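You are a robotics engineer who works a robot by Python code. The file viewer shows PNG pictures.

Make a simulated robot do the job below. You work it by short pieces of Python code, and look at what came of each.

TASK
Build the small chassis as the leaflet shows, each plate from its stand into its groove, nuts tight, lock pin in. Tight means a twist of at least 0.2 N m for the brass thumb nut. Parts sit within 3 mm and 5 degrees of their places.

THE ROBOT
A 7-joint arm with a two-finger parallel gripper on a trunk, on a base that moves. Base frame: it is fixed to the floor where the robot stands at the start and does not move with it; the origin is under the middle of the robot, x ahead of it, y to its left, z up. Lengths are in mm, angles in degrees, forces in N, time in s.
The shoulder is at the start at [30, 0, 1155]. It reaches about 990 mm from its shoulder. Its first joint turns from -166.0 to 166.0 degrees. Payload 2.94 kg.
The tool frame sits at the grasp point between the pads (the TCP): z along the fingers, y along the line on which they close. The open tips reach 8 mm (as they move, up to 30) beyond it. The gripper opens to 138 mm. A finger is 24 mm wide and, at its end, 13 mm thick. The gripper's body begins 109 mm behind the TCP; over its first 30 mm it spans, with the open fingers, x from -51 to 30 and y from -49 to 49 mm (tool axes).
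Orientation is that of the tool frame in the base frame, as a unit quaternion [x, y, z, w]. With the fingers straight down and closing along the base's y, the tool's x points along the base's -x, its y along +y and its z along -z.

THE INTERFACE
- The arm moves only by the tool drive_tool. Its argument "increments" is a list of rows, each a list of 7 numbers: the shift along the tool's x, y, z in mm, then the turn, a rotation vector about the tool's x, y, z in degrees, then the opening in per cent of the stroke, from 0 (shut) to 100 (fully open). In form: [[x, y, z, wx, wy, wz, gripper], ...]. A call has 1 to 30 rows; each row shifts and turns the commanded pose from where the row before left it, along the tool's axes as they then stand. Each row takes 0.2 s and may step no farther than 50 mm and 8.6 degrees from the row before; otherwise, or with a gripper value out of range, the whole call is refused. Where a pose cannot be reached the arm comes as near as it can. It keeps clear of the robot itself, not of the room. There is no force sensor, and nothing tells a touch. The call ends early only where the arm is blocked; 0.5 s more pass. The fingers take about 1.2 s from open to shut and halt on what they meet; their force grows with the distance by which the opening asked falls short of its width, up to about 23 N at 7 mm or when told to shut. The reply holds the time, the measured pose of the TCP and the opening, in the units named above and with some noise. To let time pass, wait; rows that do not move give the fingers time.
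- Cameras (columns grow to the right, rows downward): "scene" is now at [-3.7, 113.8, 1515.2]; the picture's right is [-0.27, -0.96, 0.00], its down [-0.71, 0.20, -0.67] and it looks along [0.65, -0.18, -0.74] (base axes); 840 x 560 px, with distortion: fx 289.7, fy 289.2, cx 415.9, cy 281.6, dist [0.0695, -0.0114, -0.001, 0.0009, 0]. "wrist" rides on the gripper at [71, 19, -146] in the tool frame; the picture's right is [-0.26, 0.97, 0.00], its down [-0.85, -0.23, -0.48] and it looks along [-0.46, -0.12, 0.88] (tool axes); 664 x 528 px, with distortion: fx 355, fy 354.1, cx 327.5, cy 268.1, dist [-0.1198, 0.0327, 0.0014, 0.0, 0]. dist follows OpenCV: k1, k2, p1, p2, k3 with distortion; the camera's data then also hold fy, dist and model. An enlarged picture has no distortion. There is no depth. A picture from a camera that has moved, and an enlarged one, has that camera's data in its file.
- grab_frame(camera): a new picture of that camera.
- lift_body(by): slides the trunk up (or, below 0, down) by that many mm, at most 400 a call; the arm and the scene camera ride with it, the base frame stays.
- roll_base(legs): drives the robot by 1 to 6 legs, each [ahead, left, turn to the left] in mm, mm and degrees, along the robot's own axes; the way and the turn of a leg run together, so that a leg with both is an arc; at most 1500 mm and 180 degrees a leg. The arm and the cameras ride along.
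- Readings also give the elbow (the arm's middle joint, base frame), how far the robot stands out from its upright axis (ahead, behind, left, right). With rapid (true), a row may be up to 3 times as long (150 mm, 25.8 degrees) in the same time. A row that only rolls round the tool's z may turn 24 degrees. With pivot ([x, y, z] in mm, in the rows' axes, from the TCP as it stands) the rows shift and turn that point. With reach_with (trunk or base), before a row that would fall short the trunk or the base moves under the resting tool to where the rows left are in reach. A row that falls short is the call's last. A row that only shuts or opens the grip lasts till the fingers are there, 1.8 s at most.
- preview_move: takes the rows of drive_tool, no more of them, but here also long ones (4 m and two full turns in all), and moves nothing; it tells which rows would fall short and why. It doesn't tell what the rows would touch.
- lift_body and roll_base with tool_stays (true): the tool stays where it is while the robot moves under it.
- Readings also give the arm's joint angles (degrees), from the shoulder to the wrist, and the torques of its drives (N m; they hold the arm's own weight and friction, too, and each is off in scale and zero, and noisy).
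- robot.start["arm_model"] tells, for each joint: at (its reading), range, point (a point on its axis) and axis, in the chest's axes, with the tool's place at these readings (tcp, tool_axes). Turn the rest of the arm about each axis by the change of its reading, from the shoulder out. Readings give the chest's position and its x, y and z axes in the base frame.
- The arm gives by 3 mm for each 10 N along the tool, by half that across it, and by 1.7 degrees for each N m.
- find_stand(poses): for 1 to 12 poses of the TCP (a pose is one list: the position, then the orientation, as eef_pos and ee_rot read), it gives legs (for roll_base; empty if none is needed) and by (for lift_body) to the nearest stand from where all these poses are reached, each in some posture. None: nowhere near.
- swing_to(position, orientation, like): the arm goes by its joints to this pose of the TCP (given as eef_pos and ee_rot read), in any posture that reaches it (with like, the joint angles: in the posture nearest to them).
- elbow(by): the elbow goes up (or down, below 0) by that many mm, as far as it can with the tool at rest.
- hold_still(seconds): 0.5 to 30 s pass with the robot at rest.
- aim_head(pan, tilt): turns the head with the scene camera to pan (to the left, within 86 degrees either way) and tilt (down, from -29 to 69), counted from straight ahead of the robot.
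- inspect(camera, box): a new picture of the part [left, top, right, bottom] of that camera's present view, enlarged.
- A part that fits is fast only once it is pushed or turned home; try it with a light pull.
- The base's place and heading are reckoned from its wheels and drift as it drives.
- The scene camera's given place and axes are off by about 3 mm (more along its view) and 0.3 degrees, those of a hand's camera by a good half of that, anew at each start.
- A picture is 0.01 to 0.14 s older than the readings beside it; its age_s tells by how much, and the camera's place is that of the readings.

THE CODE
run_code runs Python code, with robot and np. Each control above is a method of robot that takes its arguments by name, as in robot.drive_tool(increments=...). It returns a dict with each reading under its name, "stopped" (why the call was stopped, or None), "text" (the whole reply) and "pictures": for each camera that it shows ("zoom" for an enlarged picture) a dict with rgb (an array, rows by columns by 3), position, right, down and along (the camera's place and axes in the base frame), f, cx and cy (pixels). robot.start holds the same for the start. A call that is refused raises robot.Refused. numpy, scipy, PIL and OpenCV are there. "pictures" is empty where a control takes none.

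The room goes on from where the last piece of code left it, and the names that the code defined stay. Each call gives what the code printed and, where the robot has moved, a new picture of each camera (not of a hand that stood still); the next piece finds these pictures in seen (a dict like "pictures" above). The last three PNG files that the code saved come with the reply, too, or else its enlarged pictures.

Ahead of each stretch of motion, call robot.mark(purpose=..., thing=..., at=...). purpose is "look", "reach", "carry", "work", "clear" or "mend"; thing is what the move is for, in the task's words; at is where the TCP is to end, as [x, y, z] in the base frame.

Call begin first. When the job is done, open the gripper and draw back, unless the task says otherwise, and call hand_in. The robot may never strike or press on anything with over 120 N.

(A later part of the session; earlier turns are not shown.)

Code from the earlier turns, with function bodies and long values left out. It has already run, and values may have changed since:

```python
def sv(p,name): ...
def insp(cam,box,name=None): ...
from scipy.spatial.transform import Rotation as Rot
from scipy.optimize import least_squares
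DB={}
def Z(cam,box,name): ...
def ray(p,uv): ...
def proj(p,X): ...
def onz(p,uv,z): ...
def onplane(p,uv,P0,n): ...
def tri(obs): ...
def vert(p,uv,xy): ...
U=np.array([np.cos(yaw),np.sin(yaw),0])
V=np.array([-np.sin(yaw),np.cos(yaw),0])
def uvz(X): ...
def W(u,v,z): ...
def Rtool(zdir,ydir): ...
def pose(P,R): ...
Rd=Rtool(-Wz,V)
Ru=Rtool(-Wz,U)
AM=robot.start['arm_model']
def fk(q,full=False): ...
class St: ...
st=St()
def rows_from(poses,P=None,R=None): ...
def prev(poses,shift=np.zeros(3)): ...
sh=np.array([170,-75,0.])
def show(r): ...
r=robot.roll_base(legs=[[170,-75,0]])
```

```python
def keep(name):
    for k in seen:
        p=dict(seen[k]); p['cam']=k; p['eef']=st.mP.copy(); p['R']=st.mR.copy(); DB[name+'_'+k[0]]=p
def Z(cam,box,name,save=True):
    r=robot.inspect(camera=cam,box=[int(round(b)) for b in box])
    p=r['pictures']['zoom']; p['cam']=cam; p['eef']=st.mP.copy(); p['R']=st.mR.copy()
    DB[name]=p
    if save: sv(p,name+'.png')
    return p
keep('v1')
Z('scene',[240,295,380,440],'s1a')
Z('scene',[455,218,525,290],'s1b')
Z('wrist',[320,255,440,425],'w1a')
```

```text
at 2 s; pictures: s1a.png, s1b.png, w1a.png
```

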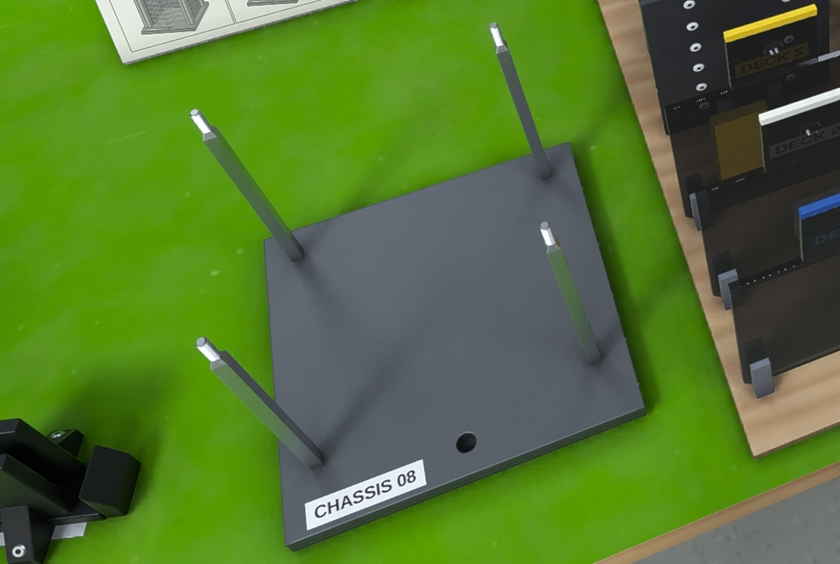

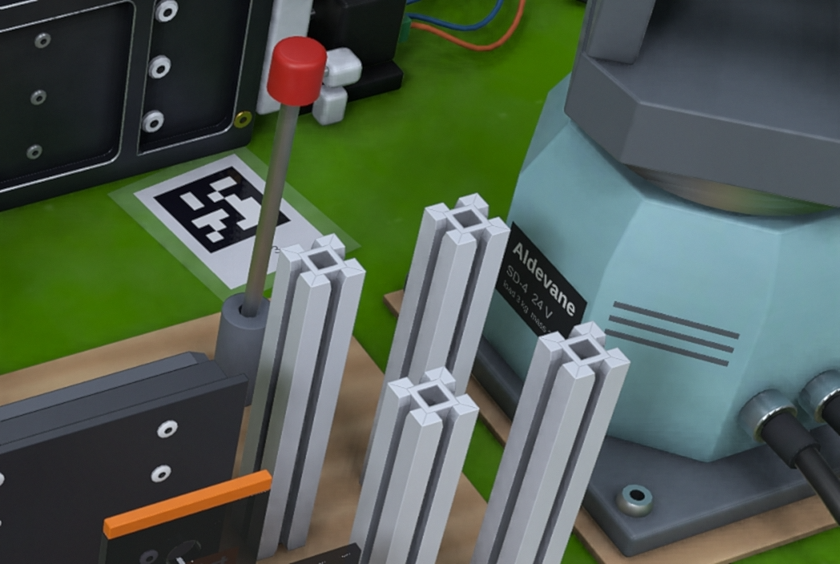

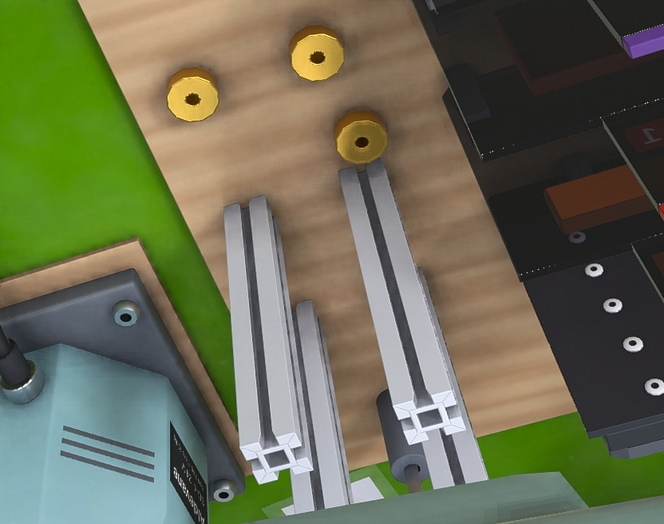

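```python
def T(n,obs):
    X,e=tri(obs); print(n,uvz(X),e); return X
T('postFR',[('s1b',(584,349)),('w1a',(276,460))])
T('postFL',[('s1b',(432,396)),('w1a',(428.5,417.5))])
T('postFR s',[('s1b',(584,349)),('s0e',(643,287))])
T('postFL s',[('s1b',(432,396)),('s0e',(416,348))])
T('postBR s',[('s1b',(467,217)),('s0e',(468,115))])
T('postBL s',[('s1b',(322,259)),('s0e',(251,170))])
T('pin',[('s1b',(300,53)),('s0h',(358,116))])
T('holder',[('s1b',(250,310)),('w1a',(410,468))])
T('nut1',[('w1a',(192.5,99)),('w0a',(282,302.5))])
T('nut2',[('w1a',(317,57)),('w0a',(420,263))])
T('nut3',[('w1a',(361.5,142)),('w0a',(472,344))])
for n,a,b in [('FL',(201,341),(331,265.5)),('BL',(194.5,113),(299,52)),('FR',(545,225),(704,158))]: T(n,[('s1a',a),('s0i',b)])
T('BR',[('s1a',(494,26)),('s0j',(345.5,39.5))])
T('hole',[('s1a',(466,442)),('s0i',(600,445))])
```

```text
postFR [ 620.05 -453.53  935.75] [1.93 1.93]
postFL [ 620.67 -389.94  934.43] [1.98 1.98]
postFR s [ 615.7  -448.44  944.05] [0.17 0.17]
postFL s [ 615.36 -384.65  944.11] [0.13 0.13]
postBR s [ 695.94 -450.29  942.03] [0.32 0.32]
postBL s [ 695.06 -386.24  942.46] [0.18 0.18]
pin [ 770.11 -412.9   978.33] [0.5 0.5]
holder [ 781.2  -419.7   826.89] [2.73 2.73]
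nut1 [ 525.14 -449.95  799.94] [0.61 0.61]
nut2 [ 524.97 -387.56  800.13] [0.8 0.8]
nut3 [ 578.13 -382.13  800.08] [0.5 0.5]
FL [499.61 220.99 967.19] [0.24 0.24]
BL [644.19 220.58 967.5 ] [0.3 0.3]
FR [498.88  49.82 968.01] [0.24 0.24]
BR [644.65  49.86 966.97] [0.5 0.5]
hole [477.51 135.3  794.5 ] [0.16 0.16]
at 2 s; pictures: none, as the robot has not moved
```

```python
Z('wrist',[30,250,230,480],'f0L')
Z('wrist',[450,170,664,410],'f0R')
```

```text
at 2 s; pictures: f0L.png, f0R.png
```

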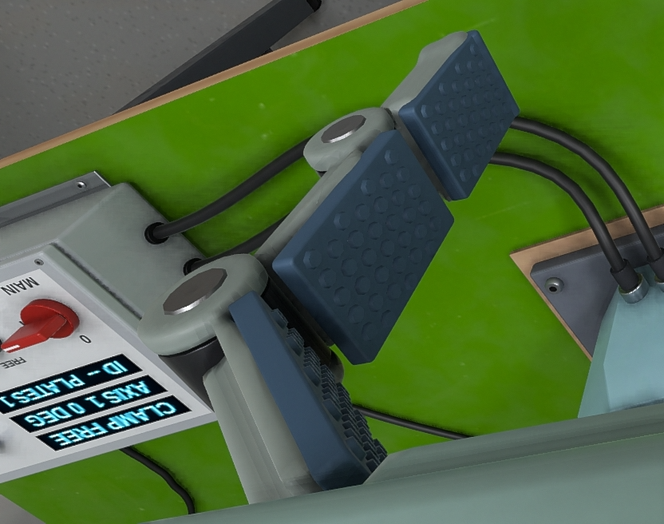

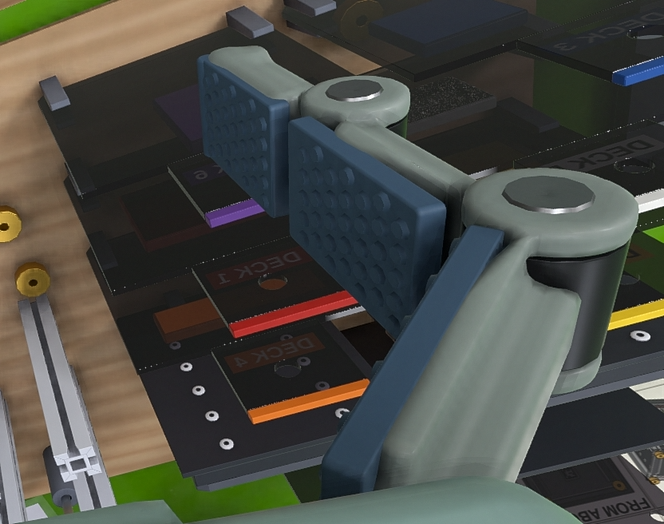

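```python
def tool_on(p,uv,axis,val):
    p=DB[p]; R=p['R']; P=p['eef']
    X=onplane(p,uv,P+R[:,axis]*val,R[:,axis]); return R.T@(X-P)
for uv in [(478,33),(519,112),(461,199),(410,112),(400,133),(453,214),(372,362),(297,263)]: print('L',uv,tool_on('f0L',uv,1,-69))
for uv in [(200,62),(203,150),(272,216),(270,105),(290,124),(290,235),(417,215)]: print('R',uv,tool_on('f0R',uv,1,69))
```

```text
L (478, 33) [ 14.15 -69.     6.98]
L (519, 112) [ -8.94 -69.     6.85]
L (461, 199) [ -6.46 -69.   -28.7 ]
L (410, 112) [ 15.46 -69.   -28.19]
L (400, 133) [ 14.39 -69.   -33.65]
L (453, 214) [ -6.57 -69.   -33.1 ]
L (372, 362) [ -7.05 -69.   -67.18]
L (297, 263) [ 14.79 -69.   -66.75]
R (200, 62) [15.54 69.    3.32]
R (203, 150) [-6.84 69.    5.63]
R (272, 216) [ -5.3   69.   -29.58]
R (270, 105) [ 17.55  69.   -29.92]
R (290, 124) [ 16.77  69.   -37.08]
R (290, 235) [ -5.38  69.   -36.61]
R (417, 215) [ 17.27  69.   -69.54]
at 2 s; pictures: none, as the robot has not moved
```

```python
def lerp(a,b,t):
    rv=Rot.from_matrix(a[1].T@b[1]).as_rotvec()
    return (a[0]+(b[0]-a[0])*t, a[1]@Rot.from_rotvec(rv*t).as_matrix(), a[2]+(b[2]-a[2])*t)
KD=5.6
def dist(a,b): return max(np.linalg.norm(a[0]-b[0]),KD*np.degrees(Rot.from_matrix(a[1].T@b[1]).magnitude()))
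def wp(P=None,R=None,g=None,v=220,b=30): return dict(P=P,R=R,g=g,v=v,b=b)
def path(wps,acc=600,start=None):
    cur=(st.P.copy(),st.R.copy(),st.g) if start is None else start
    K=[cur]
    for w in wps:
        l=K[-1]; K.append((l[0] if w['P'] is None else np.array(w['P'],float), l[1] if w['R'] is None else w['R'], l[2] if w['g'] is None else float(w['g'])))
    L=[max(dist(K[i],K[i+1]),1e-3) for i in range(len(wps))]
    B=[0]+[min(wps[i]['b'],L[i]*(0.5 if i>0 else 0.9),L[i+1]*(0.5 if i+1<len(wps)-1 else 0.9)) for i in range(len(wps)-1)]+[0]
    D=[cur]; Vm=[wps[0]['v']]
    for i in range(len(wps)):
        t0=B[i]/L[i]; t1=1-B[i+1]/L[i]
        n=max(2,int((t1-t0)*L[i]/2)+1)
        if t1-t0>1e-6:
            for t in np.linspace(t0,t1,n+1)[1:]: D.append(lerp(K[i],K[i+1],t)); Vm.append(wps[i]['v'])
        if B[i+1]>0:
            a=lerp(K[i],K[i+1],t1); c=lerp(K[i+1],K[i+2],B[i+1]/L[i+1])
            for t in np.linspace(0,1,max(4,int(B[i+1]))+1)[1:]:
                D.append(lerp(lerp(a,K[i+1],t),lerp(K[i+1],c,t),t)); Vm.append(wps[i]['v']*(1-t)+wps[i+1]['v']*t)
    ds=np.array([max(dist(D[i],D[i+1]),1e-6) for i in range(len(D)-1)])
    v=np.array(Vm,float); v[0]=0; v[-1]=0
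    for i in range(len(ds)): v[i+1]=min(v[i+1],np.sqrt(v[i]**2+2*acc*ds[i]))
    for i in range(len(ds)-1,-1,-1): v[i]=min(v[i],np.sqrt(v[i+1]**2+2*acc*ds[i]))
    tt=np.r_[0,np.cumsum(2*ds/np.maximum(v[1:]+v[:-1],1e-6))]
    n=max(1,int(np.ceil(tt[-1]/0.2))); out=[]
    for t in np.linspace(0,tt[-1],n+1)[1:]:
        j=min(np.searchsorted(tt,t,side='right')-1,len(ds)-1)
        out.append(lerp(D[j],D[j+1],min(1,(t-tt[j])/(tt[j+1]-tt[j]))))
    return out
LOG=[]
def run(poses,check=True,**kw):
    r=None
    if check:
        for i in range(0,len(poses),30):
            pass
        sub=poses if len(poses)<=30 else [poses[int(round(k))] for k in np.linspace(0,len(poses)-1,30)]
        t=robot.preview_move(increments=rows_from(sub))['text']
        if 'every row is in reach' not in t: raise RuntimeError(t)
    for i in range(0,len(poses),30):
        ch=poses[i:i+30]
        r=robot.drive_tool(increments=rows_from(ch),**kw)
        st.P,st.R,st.g=ch[-1][0].copy(),ch[-1][1].copy(),ch[-1][2]
        show(r); LOG.append((r['t'],st.P.copy(),st.R.copy(),st.mP.copy(),st.mR.copy(),np.array(r['joint angles']),np.array(r['joint torques']),r['finger_gap']))
        if r['stopped']:
            print(r['text']); st.P=st.mP.copy(); st.R=st.mR.copy(); raise RuntimeError('stopped: '+str(r['stopped']))
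    return r
def go(*wps,**kw): 
    ps=path(list(wps)); print(len(ps),'rows'); return run(ps,**kw)
def grip(g):
    return run([(st.P.copy(),st.R.copy(),float(g))],check=False)
def G(mm): return mm/138*100
def mark(p,t,at): robot.mark(purpose=p,thing=t,at=[float(x) for x in at])
mark('reach','first post',W(620,-389,1015))
r=go(wp(W(560,-389,1070),Rd,G(60),b=60),wp(W(620,-389,1015),Rd,G(48)))
print(r['text'])
```

```text
9 rows
t 4.4 stopped None | uvz [ 621.18 -390.72 1012.7 ] err [ 1.18 -1.72 -2.3 ] roterr [-0.12  0.11  0.01] gap 47.8
  q [  3.7  34.8 -33.5  92.1  21.2  59.6 -49.8] tq [  0.53 -11.77  -2.7   -5.96   0.16   0.    -0.25] base [158.9, -73.3, -0.1] chest [163.4, -74.7, 1156.1]
t: 4.4
eef_pos: [660.3, -320.2, 1012.7]
ee_rot: [-0.055, 0.998, -0.001, -0.001]
finger_gap: 47.8
joint angles: [3.7, 34.8, -33.5, 92.1, 21.2, 59.6, -49.8]
joint torques: [0.53, -11.77, -2.7, -5.96, 0.16, 0.0, -0.25]
elbow: [417.8, -107.8, 1436.4]
joints allow a turn about the tool's z of: [250.0, -180.0]
trunk travel left (down, up): [-375.0, 79.0]
robot x, y, heading: [158.9, -73.3, -0.1]
stands out: [549.0, 283.0, 283.0, 295.0]
chest position: [163.4, -74.7, 1156.1]
chest axes: [[1.0, -0.0001, 0.0], [0.0001, 1.0, 0.0], [0.0, 0.0, 1.0]]
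head pan, tilt: [-15.5, 47.6]
at 4 s; pictures: scene, wrist
```

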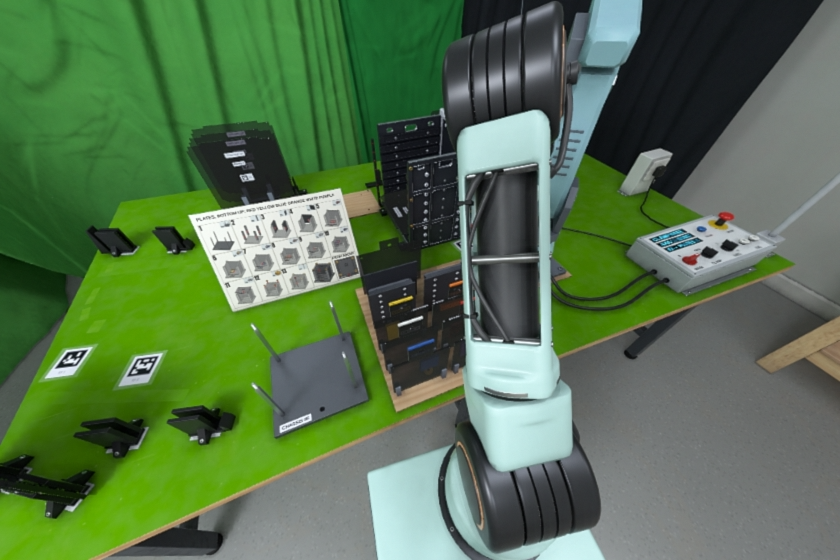

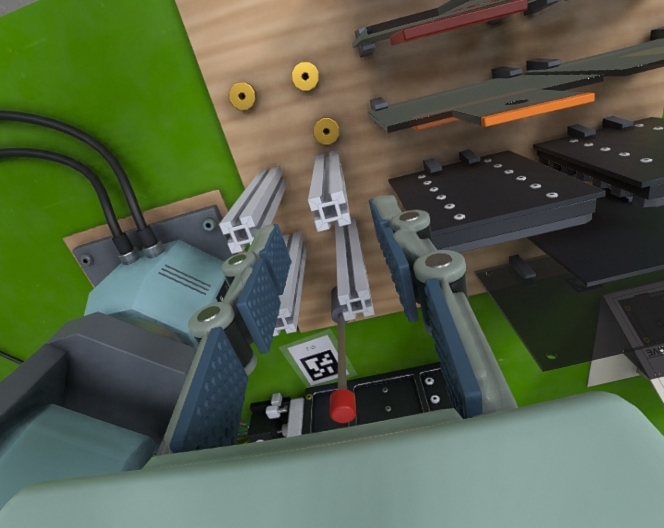

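```python
keep('v2')
Z('wrist',[210,150,390,330],'w2a')
Z('wrist',[215,50,365,170],'w2b')
Z('wrist',[380,130,640,340],'w2c')
p=DB['w2a']; print(st.mR.T@(p['position']-st.mP), st.mR.T@np.stack([p['right'],p['down'],p['along']],1))
p=DB['w1a']; print(p['R'].T@(p['position']-p['eef']), (p['R'].T@np.stack([p['right'],p['down'],p['along']],1))*1000)
print(repr(r['ee_rot']),repr(r['eef_pos']))
```

```text
[  72.82   20.01 -145.98] [[-0.26 -0.85 -0.46]
 [ 0.97 -0.23 -0.12]
 [ 0.   -0.48  0.88]]
[  73.1   19.1 -145.2] [[-262.3 -849.5 -458. ]
 [ 965.  -230.1 -125.9]
 [   1.5 -474.9  880. ]]
[-0.055, 0.998, -0.001, -0.001] [660.3, -320.2, 1012.7]
at 4 s; pictures: w2a.png, w2b.png, w2c.png
```

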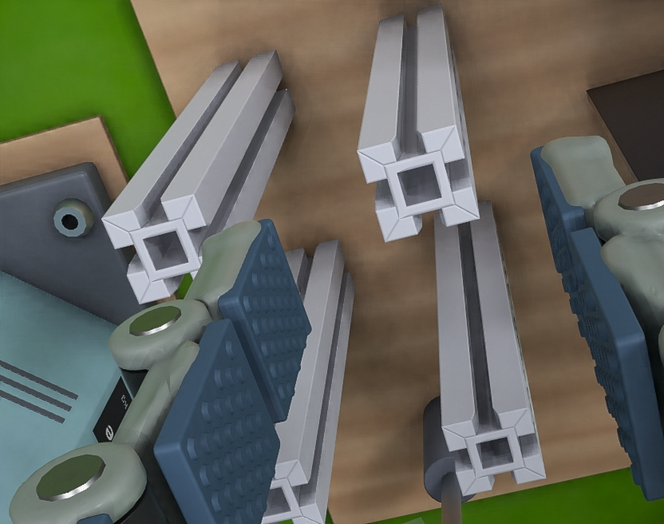

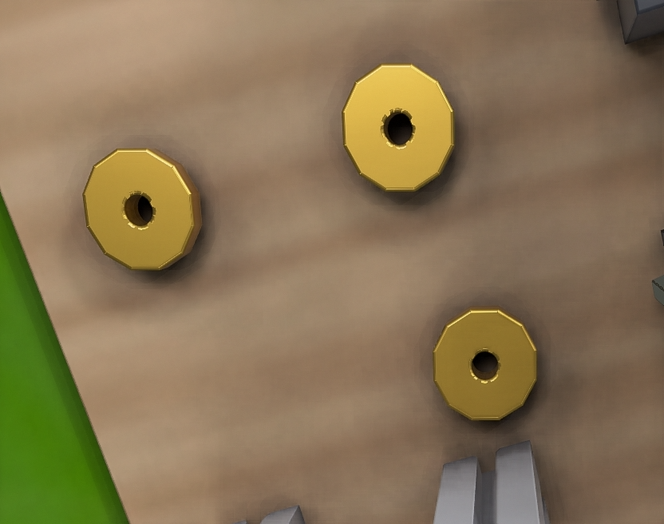

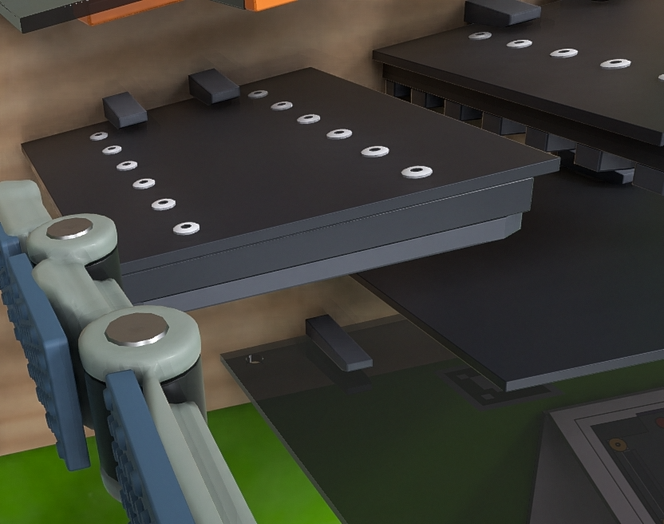

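```python
np.set_printoptions(precision=3,suppress=True,linewidth=170)
for n in ['s0a','v1_s','v2_s']: p=DB[n]; print(n,p['position'],np.array(p['along'])*10,np.array(p['right'])*10)
for n in ['w0a','v1_w','v2_w']: p=DB[n]; print(n,p['position'],np.array(p['along'])*10,np.array(p['right'])*10)
P,R=fk(r['joint angles']); print(P+np.array(r['chest position']), st.mP, st.P)
T('postFL',[('w2a',(420,185)),('w1a',(428.5,417.5))])
T('postFR',[('w2a',(165,250)),('w1a',(276,460))])
T('nut1',[('w1a',(192.5,99)),('w2b',(138.5,210))])
T('nut2',[('w1a',(317,57)),('w2b',(398,128.5))])
T('nut3',[('w1a',(361.5,142)),('w2b',(485,366))])
T('postBL',[('w2a',(493,453)),('s1b',(322,259))])
```

```text
s0a [  -3.7  113.8 1515.2] [ 6.5   -1.806 -7.382] [-2.677 -9.635  0.   ]
v1_s [ 159.8   39.1 1515.2] [ 6.499 -1.807 -7.383] [-2.678 -9.635  0.001]
v2_s [ 160.3   38.8 1515.1] [ 6.499 -1.807 -7.382] [-2.678 -9.635  0.   ]
w0a [ 150.7 -256.4 1230.1] [ 4.601 -1.262 -8.789] [ 2.625  9.65  -0.01 ]
v1_w [ 313.6 -330.5 1229.6] [ 4.58  -1.259 -8.8  ] [ 2.623  9.65  -0.015]
v2_w [ 586.  -308.  1158.8] [ 4.688 -0.755 -8.801] [ 1.54   9.88  -0.028]
[ 659.595 -318.616 1013.968] [ 660.3 -320.2 1012.7] [ 658.942 -318.616 1015.   ]
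postFL [ 627.658 -390.284  925.987] [0.417 0.417]
postFR [ 626.685 -455.363  927.985] [0.632 0.632]
nut1 [ 536.352 -455.266  780.234] [0.779 0.779]
nut2 [ 536.334 -390.02   779.695] [0.595 0.595]
nut3 [ 592.403 -384.062  779.315] [0.575 0.575]
postBL [ 700.65  -390.37   936.925] [0.403 0.403]
at 4 s; pictures: none, as the robot has not moved
```

```python
for n in ['w0a','w1a','w2a','w2b','v2_w','v1_w']:
    p=DB[n]; print(n,{k:v for k,v in p.items() if k not in('rgb','R')})
T('nut2 full',[('v1_w',(377,273)),('v2_w',(305,76))])
T('nut2 full',[('v1_w',(377,273)),('w2b',(398,128.5))])
T('nut2 full',[('w1a',(317,57)),('v2_w',(305,76))])
for n,uv in [('w0a',(420,263)),('w1a',(317,57)),('w2b',(398,128.5)),('v2_w',(305,76)),('s0b',(275,227))]:
    print(n,uvz(onz(n,uv,795)))
for n,uv in [('w0a',(282,302.5)),('w1a',(192.5,99)),('w2b',(138.5,210)),('s0b',(403.5,186))]:
    print(n,uvz(onz(n,uv,795)))
```

```text
w0a {'position': array([ 150.7, -256.4, 1230.1]), 'right': array([ 0.263,  0.965, -0.001]), 'down': array([ 0.848, -0.23 ,  0.477]), 'along': array([ 0.46 , -0.126, -0.879]), 'f': 1377.4, 'cx': 321.8, 'cy': -124.4, 'age_s': 0.033, 'cam': 'wrist', 'eef': None, 'rot': None}
w1a {'position': array([ 313.6, -330.5, 1229.6]), 'right': array([ 0.262,  0.965, -0.002]), 'down': array([ 0.85 , -0.23 ,  0.475]), 'along': array([ 0.458, -0.126, -0.88 ]), 'f': 1056.3, 'cx': 170.2, 'cy': 39.6, 'age_s': 0.027, 'cam': 'wrist', 'eef': array([ 386.7, -349.6, 1084.4])}
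w2a {'position': array([ 586. , -308. , 1158.8]), 'right': array([ 0.154,  0.988, -0.003]), 'down': array([ 0.87 , -0.134,  0.475]), 'along': array([ 0.469, -0.075, -0.88 ]), 'f': 1005.4, 'cx': 412.8, 'cy': 345.0, 'age_s': 0.038, 'cam': 'wrist', 'eef': array([ 660.3, -320.2, 1012.7])}
w2b {'position': array([ 586. , -308. , 1158.8]), 'right': array([ 0.154,  0.988, -0.003]), 'down': array([ 0.87 , -0.134,  0.475]), 'along': array([ 0.469, -0.075, -0.88 ]), 'f': 1401.5, 'cx': 489.8, 'cy': 916.6, 'age_s': 0.038, 'cam': 'wrist', 'eef': array([ 660.3, -320.2, 1012.7])}
v2_w {'position': array([ 586. , -308. , 1158.8]), 'right': array([ 0.154,  0.988, -0.003]), 'down': array([ 0.87 , -0.134,  0.475]), 'along': array([ 0.469, -0.075, -0.88 ]), 'f': 355.0, 'cx': 327.5, 'cy': 268.1, 'fy': 354.1, 'dist': array([-0.12 ,  0.033,  0.001,  0.   ,  0.   ]), 'model': 'radial', 'age_s': 0.038, 'cam': 'wrist', 'eef': array([ 660.3, -320.2, 1012.7])}
v1_w {'position': array([ 313.6, -330.5, 1229.6]), 'right': array([ 0.262,  0.965, -0.002]), 'down': array([ 0.85 , -0.23 ,  0.475]), 'along': array([ 0.458, -0.126, -0.88 ]), 'f': 355.0, 'cx': 327.5, 'cy': 268.1, 'fy': 354.1, 'dist': array([-0.12 ,  0.033,  0.001,  0.   ,  0.   ]), 'model': 'radial', 'age_s': 0.027, 'cam': 'wrist', 'eef': array([ 386.7, -349.6, 1084.4])}
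nut2 full [ 535.885 -389.67   778.179] [1.007 1.007]
nut2 full [ 536.264 -389.715  777.522] [1.015 1.015]
nut2 full [ 535.957 -389.974  780.345] [0.587 0.587]
w0a [ 530.363 -388.315  795.   ]
w1a [ 527.446 -388.523  795.   ]
w2b [ 536.825 -389.801  795.   ]
v2_w [ 536.442 -389.784  795.   ]
s0b [ 532.931 -389.809  795.   ]
w0a [ 530.152 -451.493  795.   ]
w1a [ 527.655 -451.464  795.   ]
w2b [ 536.853 -452.725  795.   ]
s0b [ 533.121 -453.956  795.   ]
at 4 s; pictures: none, as the robot has not moved
```

```python
from scipy.sparse import lil_matrix
OBS={}
def ob(name,**kw):
    OBS.setdefault(name,{}).update(kw)
DB['kit']['cam']='scene'; DB['base']['cam']='scene'
for n,p in DB.items():
    p['stand']=0 if (n in('kit','base') or n[1]=='0' and n[0]!='f') else 1
st.stand=1
def stopkey(p): return (p['cam'],p['stand'])+tuple(np.round(p['position'],1))+tuple(np.round(p['along'],4))
def camR(p):
    R=np.stack([p['right'],p['down'],p['along']],1).astype(float); u,s,vt=np.linalg.svd(R); return u@vt
def normxy(p,uv):
    o,d=ray(p,uv); c=np.linalg.solve(np.stack([p['right'],p['down'],p['along']],1),d); return c[:2]/c[2]
CAL=dict(wrist=np.zeros(6),scene=np.zeros(6),stand={1:np.zeros(3)},stop={},pts={})
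def truecam(p,cal=None,usestop=True):
    cal=cal or CAL
    if isinstance(p,str): p=DB[p]
    R=camR(p); d=cal[p['cam']]; n=cal['stop'].get(stopkey(p),np.zeros(6)) if usestop else np.zeros(6)
    pos=np.array(p['position'])+R@d[:3]+n[:3]
    Rc=Rot.from_rotvec(np.radians(n[3:])).as_matrix()@R@Rot.from_rotvec(np.radians(d[3:])).as_matrix()
    s=cal['stand'].get(p['stand'],np.zeros(3))
    Rs=Rot.from_euler('z',s[2],degrees=True).as_matrix()
    return Rs@pos+np.array([s[0],s[1],0]),Rs@Rc
def C(p,usestop=True):
    if isinstance(p,str): p=DB[p]
    pos,R=truecam(p,usestop=usestop); q=dict(p); q.update(position=pos,right=R[:,0],down=R[:,1],along=R[:,2]); return q
EXTRA=[]
def BA(ref=1,verbose=True,names=None):
    names=[n for n in (names or OBS) if len(OBS[n])>=2]
    ol=[(i,DB[k],normxy(DB[k],uv),k,n) for i,n in enumerate(names) for k,uv in OBS[n].items()]
    stops=sorted({stopkey(o[1]) for o in ol}); rep={stopkey(o[1]):o[1] for o in ol}
    stands=sorted({o[1]['stand'] for o in ol}-{ref})
    X0=np.array([tri([(C(k),uv) for k,uv in OBS[n].items()])[0] for n in names])
    ns=len(stops); nt=len(stands); si={k:i for i,k in enumerate(stops)}
    oi=np.array([o[0] for o in ol]); os_=np.array([si[stopkey(o[1])] for o in ol]); oxy=np.array([o[2] for o in ol])
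    ow=np.array([min(o[1]['f'],1800)/0.8 for o in ol])
    def unpack(x):
        cal=dict(wrist=x[:6],scene=x[6:12],stand={s:x[12+3*i:15+3*i] for i,s in enumerate(stands)},stop={k:x[12+3*nt+6*i:18+3*nt+6*i] for i,k in enumerate(stops)})
        cal['stand'][ref]=np.zeros(3); X=x[12+3*nt+6*ns:].reshape(-1,3); cal['pts']=dict(zip(names,X)); return cal,X
    def res(x):
        cal,X=unpack(x); cams=[truecam(rep[k],cal) for k in stops]
        Pc=np.array([c[0] for c in cams])[os_]; Rc=np.array([c[1] for c in cams])[os_]
        c=np.einsum('nij,ni->nj',Rc,X[oi]-Pc)
        out=[((c[:,:2]/c[:,2:]-oxy)*ow[:,None]).ravel(),x[:6]/[1.7,1.7,2.5,.17,.17,.17],x[6:12]/[3,3,4.5,.3,.3,.3]]
        for s in stands: out.append(cal['stand'][s]/[8,8,.5])
        for k in stops: out.append(cal['stop'][k]/([.5,.5,.5,.08,.08,.08] if k[0]=='wrist' else [.3,.3,.2,.02,.02,.02]))
        for f in EXTRA: out.append(np.atleast_1d(f(cal)))
        return np.concatenate(out)
    x0=np.r_[CAL['wrist'],CAL['scene'],np.zeros(3*nt+6*ns),X0.ravel()]
    s=least_squares(res,x0,loss='soft_l1',f_scale=2.0,x_scale='jac',max_nfev=40)
    cal,X=unpack(s.x); CAL.update(cal)
    cov=np.sqrt(np.diag(np.linalg.pinv(s.jac.T@s.jac))); sd=cov[12+3*nt+6*ns:].reshape(-1,3)
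    print('cost',s.cost,'wrist',cal['wrist'],'+-',cov[:6],'\nscene',cal['scene'],'+-',cov[6:12],cal['stand'])
    e=np.linalg.norm(s.fun[:2*len(ol)].reshape(-1,2),axis=1)
    print('big',[(o[4],o[3],round(x,1)) for o,x in zip(ol,e) if x>3])
    if verbose:
        for n,x,d in zip(names,X,sd):
            if verbose is True or any(n.startswith(v) for v in verbose): print(n,uvz(x).round(1),d.round(1))
ob('nut1',s0b=(403.5,186),w0a=(282,302.5),w1a=(192.5,99),w2b=(138.5,210))
ob('nut2',s0b=(275,227),w0a=(420,263),w1a=(317,57),w2b=(398,128.5))
ob('nut3',w0a=(472,344),w1a=(361.5,142),w2b=(485,366))
ob('nut4',s0a=(425,345),w0b=(401,121))
ob('bFR',s0b=(642,390),w0a=(93,96)); ob('lab1',s0b=(607,392),w0a=(128,94)); ob('lab2',s0b=(380,473),w0a=(376,14))
ob('pFR',s1b=(584,349),w1a=(276,460),s0e=(643,287),w2a=(165,250))
ob('pFL',s1b=(432,396),w1a=(428.5,417.5),s0e=(416,348),w2a=(420,185))
ob('pBR',s1b=(467,217),s0e=(468,115)); ob('pBL',s1b=(322,259),s0e=(251,170),w2a=(493,453))
ob('pin',s1b=(300,53),s0h=(358,116))
ob('screw',w1a=(126,317),w2a=(72,220),s1b=(636,495))
ob('aldc',w1a=(138,238),w2a=(100,117))
for n,a,b in [('tFL',(201,341),(331,265.5)),('tBL',(194.5,113),(299,52)),('tFR',(545,225),(704,158)),('hole',(466,442),(600,445))]: ob(n,s1a=a,s0i=b)
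ob('tBR',s1a=(494,26),s0j=(345.5,39.5))
ob('sb1',s0f=(485,205.5),s1b=(167,429),w2c=(186.5,228),w1a=(655,387)); ob('sb2',s1b=(161,473),w2c=(163,204),w1a=(633,344))
ob('sb3',s0f=(268.5,262),w2c=(416,172))
BA()
```

```text
cost 7.9312614509363835 wrist [-0.281  0.229  0.992 -0.053 -0.073  0.031] +- [1.603 1.568 2.326 0.116 0.136 0.132] 
scene [-1.448  0.282 -3.611 -0.096 -0.229  0.092] +- [2.225 2.143 2.853 0.148 0.164 0.156] {0: array([-4.739,  1.548, -0.026]), 1: array([0., 0., 0.])}
big []
nut1 [ 536.9 -456.1  781.9] [2.1 2.1 2.8]
nut2 [ 537.  -391.1  781.9] [2.1 2.  2.8]
nut3 [ 592.6 -385.4  781.6] [2.2 2.  2.8]
nut4 [ 476.9 -134.5  781.6] [2.1 2.  3.1]
bFR [ 411.8 -490.1  768.4] [2.5 2.5 3.4]
lab1 [ 416.2 -476.1  768.5] [2.5 2.4 3.3]
lab2 [ 415.4 -365.5  769.9] [2.2 2.1 3.1]
pFR [ 626.8 -456.2  928.6] [2.1 2.  2.5]
pFL [ 627.3 -391.3  927.7] [2.1 1.9 2.5]
pBR [ 710.1 -458.6  925.5] [4.5 3.3 4.4]
pBL [ 707.8 -391.8  927.3] [2.3 1.9 2.6]
pin [ 786.4 -420.2  963. ] [5.3 3.3 4.5]
screw [ 653.4 -540.   786.6] [2.5 2.3 3. ]
aldc [ 622.7 -521.6  762. ] [2.4 2.3 3.1]
tFL [505.7 231.2 956.4] [3.3 2.7 4.4]
tBL [653.7 231.  957. ] [4.3 2.9 4.6]
tFR [505.4  55.7 956.1] [3.1 2.  4. ]
hole [483.2 144.1 778.9] [3.4 2.4 5.3]
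tBR [654.8  56.  955.3] [4.1 2.1 4.2]
sb1 [ 659.6 -301.2  914.3] [2.1 1.8 2.5]
sb2 [ 659.6 -301.3  890.3] [2.1 1.9 2.6]
sb3 [ 659.7 -231.3  914.4] [2.1 1.9 2.5]
at 4 s; pictures: none, as the robot has not moved
```

```python
c=np.array([uvz(onz(C('w2a'),uv,927.7)) for uv in [(357,152),(456,125),(480,218),(386,242)]]); print(c, c.mean(0))
for i in range(4):
    d=c[(i+1)%4]-c[i]; print(np.linalg.norm(d),np.degrees(np.arctan2(d[1],d[0])))
print([uvz(onz(C('w2a'),uv,927.7)) for uv in [(397,172),(433,163),(441,197),(406,206)]])
MT=np.array([71.,19,-146])
def camtcp(r=None):
    p=robot.grab_frame(camera='wrist')['pictures']['wrist']
    return np.array(p['position'])-st.mR@MT
def est():
    a=camtcp(); b=st.mP; c=fk(st.r['joint angles'])[0]+np.array(st.r['chest position'])
    print('  offsets cam',uvz(a-st.P).round(1),'eef',uvz(b-st.P).round(1),'fk',uvz(c-st.P).round(1))
    return a
est()
```

```text
[[ 615.579 -403.406  927.7  ]
 [ 615.409 -379.291  927.7  ]
 [ 639.287 -379.245  927.7  ]
 [ 639.358 -403.088  927.7  ]] [ 627.408 -391.258  927.7  ]
24.11488976231442 90.40234905461861
23.878113423182487 0.1102928550284315
23.84301989946346 -89.83125675724351
23.781066249479846 -179.235401126488
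[array([ 622.773, -395.621,  927.7  ]), array([ 622.869, -386.781,  927.7  ]), array([ 631.586, -387.071,  927.7  ]), array([ 631.592, -395.828,  927.7  ])]
  offsets cam [-0.6 -0.7 -2.3] eef [ 1.2 -1.7 -2.3] fk [ 0.6 -0.1 -1. ]
at 4 s; pictures: none, as the robot has not moved
```

```python
mark('reach','first post',W(627.5,-390.7,929))
go(wp(W(627.5,-390.7,985),Rd,G(42),v=120,b=15),wp(W(627.5,-390.7,929),Rd,G(40),v=100))
est()
Z('wrist',[230,180,430,360],'w3a')
```

```text
5 rows
t 5.9 stopped None | uvz [ 626.533 -392.321  928.2  ] err [-0.967 -1.621 -0.8  ] roterr [-0.121  0.108  0.009] gap 40.7
  q [  6.9  42.6 -29.1  93.7  25.   50.5 -52.1] tq [  0.22 -12.68  -2.62  -5.38   0.2    0.03  -0.2 ] base [158.9, -73.3, -0.1] chest [163.2, -74.6, 1156.1]
  offsets cam [-0.1 -2.   0.1] eef [-1.  -1.6 -0.8] fk [-1.3 -1.5  0.6]
at 6 s; pictures: scene, wrist, w3a.png
```

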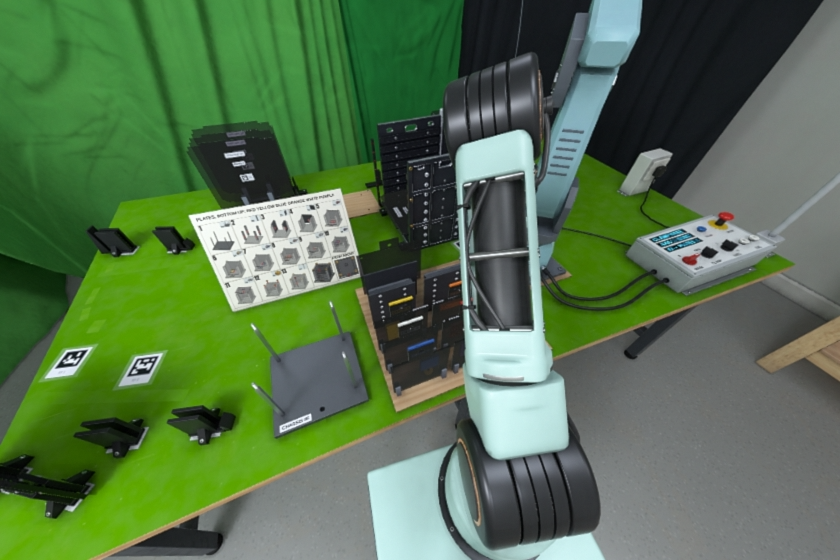

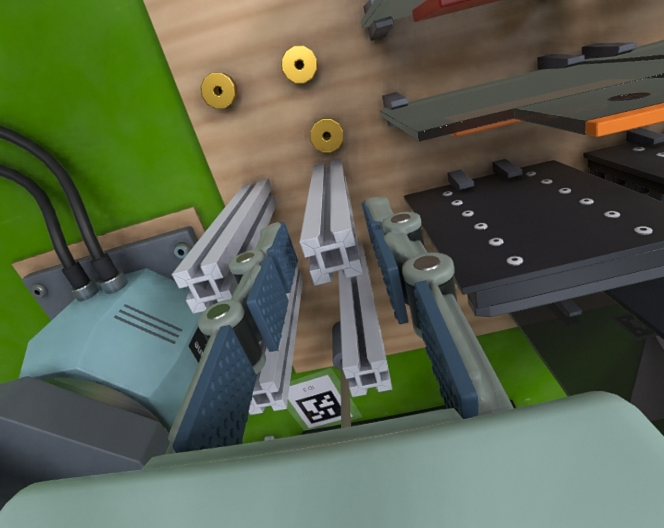

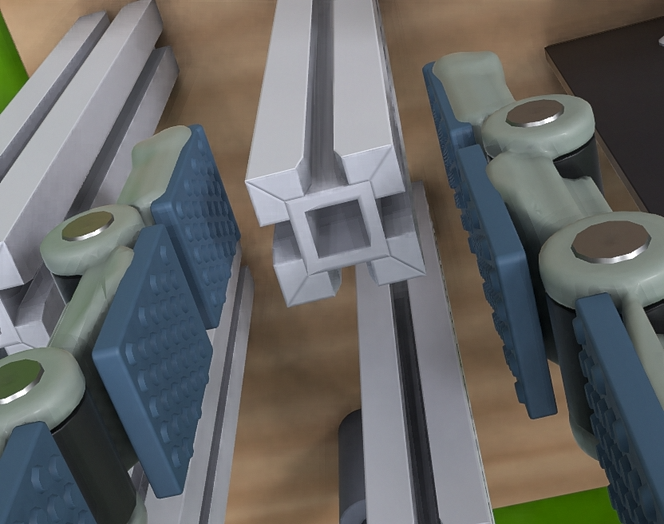

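```python
keep('v3')
MS=[]
def addmount():
    p=robot.grab_frame(camera='wrist')['pictures']['wrist']
    MS.append((st.mR.T@(np.array(p['position'])-st.mP), st.mR.T@camR(p)))
def updmount():
    global MT,MR
    MT=np.mean([m[0] for m in MS]+[np.array([71.,19,-146])]*3,0); MR=Rot.from_matrix([m[1] for m in MS]).mean().as_matrix()
for n in ['v1_w','v2_w','v3_w']:
    p=DB[n]; MS.append((p['R'].T@(np.array(p['position'])-p['eef']),p['R'].T@camR(p)))
updmount(); print(MT,MR)
def TC(p):
    "picture with camera placed in tool frame"
    if isinstance(p,str): p=DB[p]
    d=CAL['wrist']; R=MR@Rot.from_rotvec(np.radians(d[3:])).as_matrix(); q=dict(p)
    q.update(position=MT+MR@d[:3],right=R[:,0],down=R[:,1],along=R[:,2]); return q
def fit_square(p,uvs,side):
    best=None
    f=lambda z: np.mean([np.linalg.norm(a-b) for a,b in zip([onz(p,uv,z) for uv in uvs],[onz(p,uv,z) for uv in uvs[1:]+uvs[:1]])])-side
    z=least_squares(lambda z:f(z[0]),[p['position'][2]+100*np.sign(p['along'][2])]).x[0]
    c=np.array([onz(p,uv,z) for uv in uvs]); return c
c=fit_square(TC('w3a'),[(246,180),(393,147),(427,274),(287,307)],24); print(c,c.mean(0))
for uv in [(199,125),(240,240),(163,200),(218,327)]: print('L',onplane(TC('w3a'),uv,[0,-20.35,0],[0,1,0]))
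for uv in [(423,66),(529,417)]: print('R',onplane(TC('w3a'),uv,[0,20.35,0],[0,1,0]))
for n,uv in [('L pivot1',(86,225)),('R pivot1',(534,113)),('R pivot2',(610,242))]: print(n,[onplane(TC('w3a'),uv,[x,0,0],[1,0,0]) for x in (12,14)])
print(onplane(TC('f0L'),(343,129),[13,0,0],[1,0,0]),onplane(TC('f0R'),(354,91),[13,0,0],[1,0,0]),onplane(TC('f0L'),(194,290),[13,0,0],[1,0,0]),onplane(TC('f0R'),(548,195),[13,0,0],[1,0,0]))
```

```text
[  71.512   19.121 -146.012] [[-0.262 -0.849 -0.458]
 [ 0.965 -0.23  -0.125]
 [ 0.001 -0.475  0.88 ]]
[[ 10.871 -10.83    1.613]
 [ 10.226  12.961   1.613]
 [-13.371  13.155   1.613]
 [-13.427 -11.146   1.613]] [-1.425  1.035  1.613]
L [ 13.885 -20.35   24.652]
L [-10.291 -20.35   25.05 ]
L [ 17.038 -20.35  -13.145]
L [ -7.465 -20.35   -9.964]
R [20.702 20.35   4.675]
R [  36.971   20.35  -103.005]
L pivot1 [array([ 12.   , -36.471,  -3.059]), array([ 14.   , -34.599,  -7.884])]
R pivot1 [array([12.   , 34.562, -3.195]), array([14.   , 34.023, -8.016])]
R pivot2 [array([ 12.   ,  35.532, -44.932]), array([ 14.   ,  34.96 , -48.337])]
[ 13.   -84.22 -28.21] [ 13.     83.606 -27.925] [ 13.    -85.369 -68.512] [ 13.     84.478 -68.663]
at 6 s; pictures: none, as the robot has not moved
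```

```python
run([(st.P+1.0*U+1.2*V,st.R,G(32)),(st.P+1.0*U+1.2*V,st.R,0.)],check=False)
est(); addmount(); updmount()
Z('wrist',[270,150,400,300],'w4a')
```

```text
t 6.6 stopped None | uvz [ 629.105 -390.895  928.4  ] err [ 0.605 -1.395 -0.6  ] roterr [-0.121  0.108  0.009] gap 24.0
  q [  6.6  42.5 -29.1  93.8  25.   50.4 -51.8] tq [ -0.2  -13.09  -2.99  -5.2    0.15   0.08  -0.19] base [158.9, -73.3, -0.1] chest [163.3, -74.7, 1156.1]
  offsets cam [ 0.4  0.1 -0.6] eef [ 0.6 -1.4 -0.6] fk [-0.8 -0.6  1. ]
at 7 s; pictures: scene, wrist, w4a.png
```

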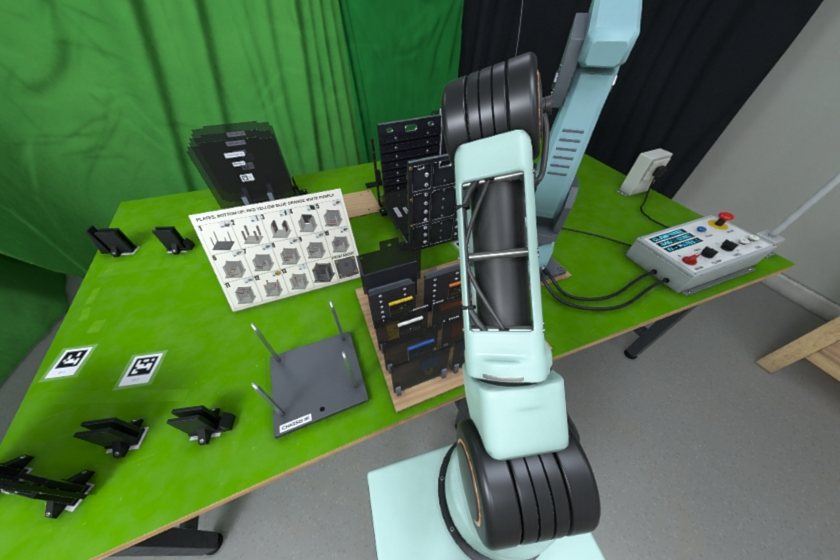

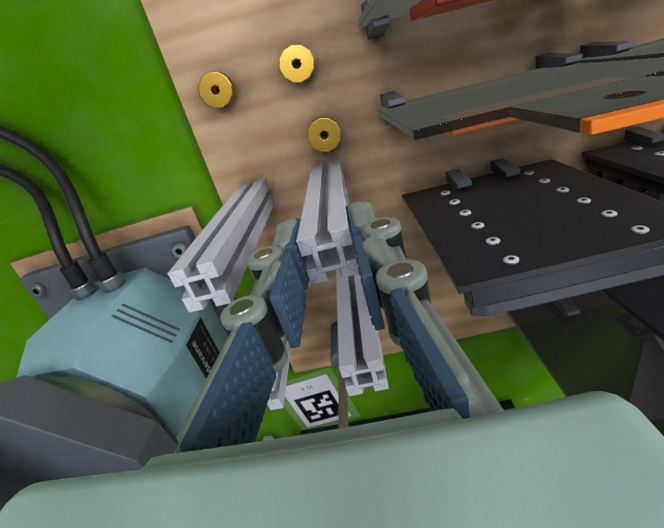

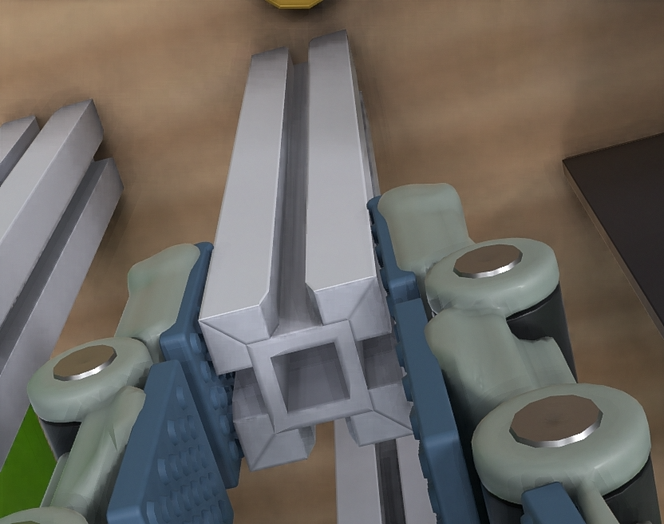

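```python
p=TC('w4a')
c=fit_square(p,[(199,320),(377,277),(414,434),(251,470)],24); print(c,c.mean(0))
for uv in [(252,56),(346,30)]: print(onplane(p,uv,[c[:2,0].mean(),0,0],[1,0,0]),onz(p,uv,c[0,2]+158))
mark('carry','first post',W(654,231,1135))
go(wp(W(628.5,-389.5,1140),v=200,b=70),wp(W(640,40,1140)))
est(); addmount(); updmount()
```

```text
[[ 11.276 -12.247   2.332]
 [ 11.022  11.964   2.332]
 [-13.124  11.403   2.332]
 [-12.78  -12.173   2.332]] [-0.902 -0.263  2.332]
[ 11.149 -11.699 163.344] [ 11.733 -11.4   160.332]
[ 11.149  12.456 163.044] [ 11.675  12.512 160.332]
17 rows
t 10.5 stopped None | uvz [ 639.968   38.305 1137.9  ] err [-0.032 -1.695 -2.1  ] roterr [0.    0.    0.009] gap 24.0
  q [-42.2  17.3 -24.2  92.6   7.4  71.7  10.4] tq [  0.61 -10.25  -1.24  -7.4    0.24   0.    -0.27] base [158.9, -73.3, -0.1] chest [164.2, -75.1, 1155.7]
  offsets cam [ 0.3 -0.8 -0.2] eef [-0.  -1.7 -2.1] fk [ 0.3 -1.   0.4]
at 10 s; pictures: scene, wrist
```

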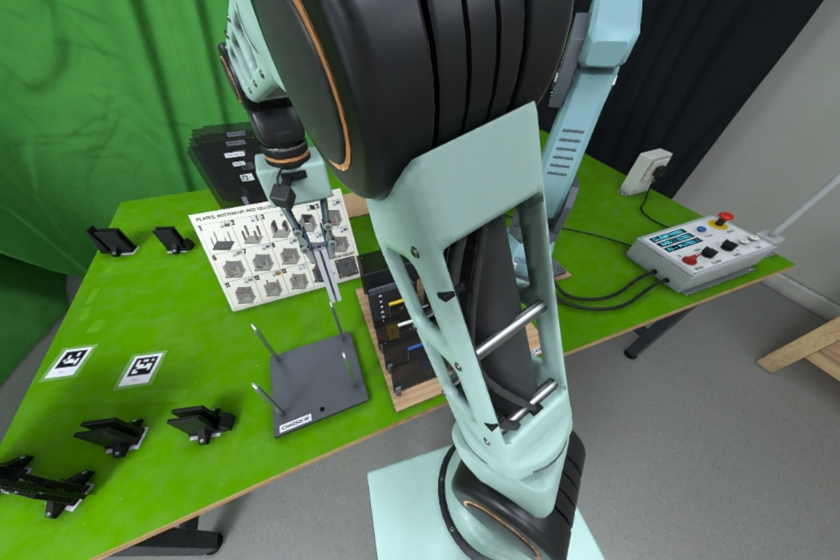

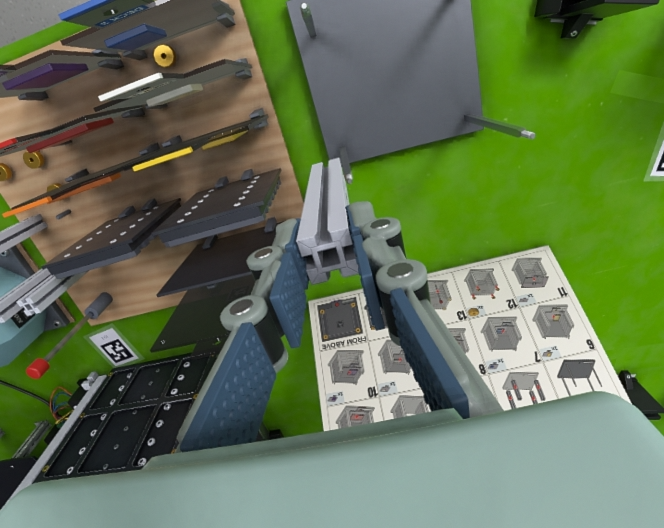

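```python
keep('v5')
Z('wrist',[285,135,385,215],'w5a')
Z('wrist',[445,85,555,170],'w5b')
Z('wrist',[275,0,365,70],'w5c')
```

```text
at 10 s; pictures: w5a.png, w5b.png, w5c.png
```

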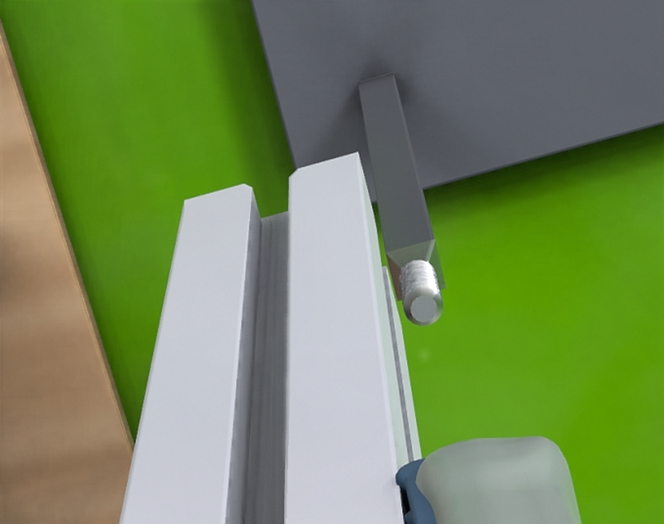

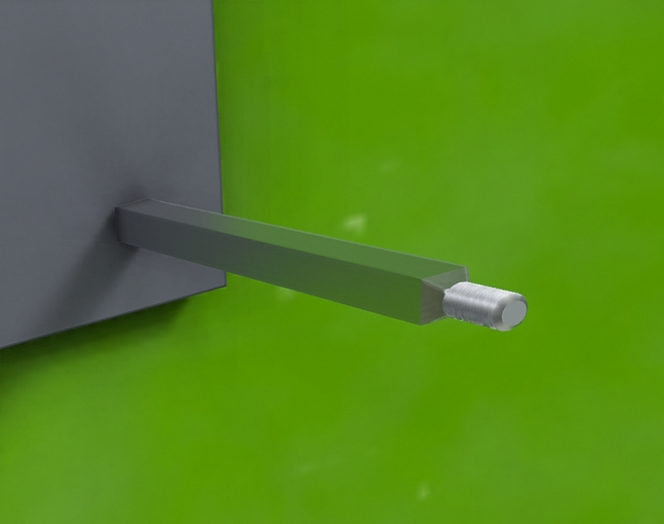

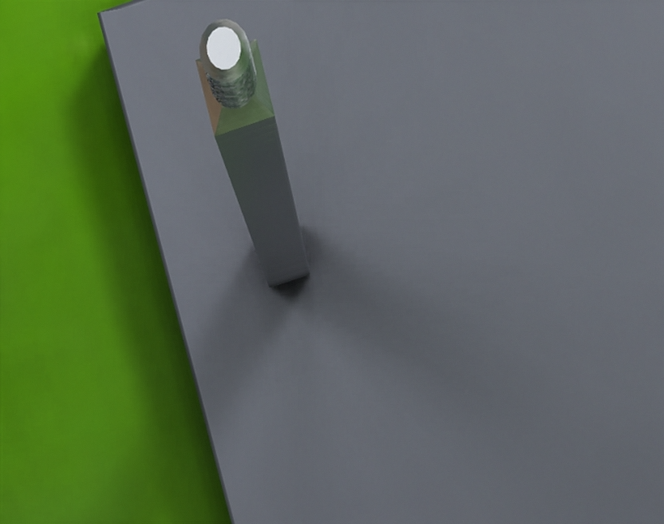

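```python
Z('wrist',[0,0,270,215],'w5d')
Z('wrist',[20,160,290,380],'w5e')
Z('scene',[310,270,370,320],'s5a')
```

```text
at 10 s; pictures: w5d.png, w5e.png, s5a.png
```

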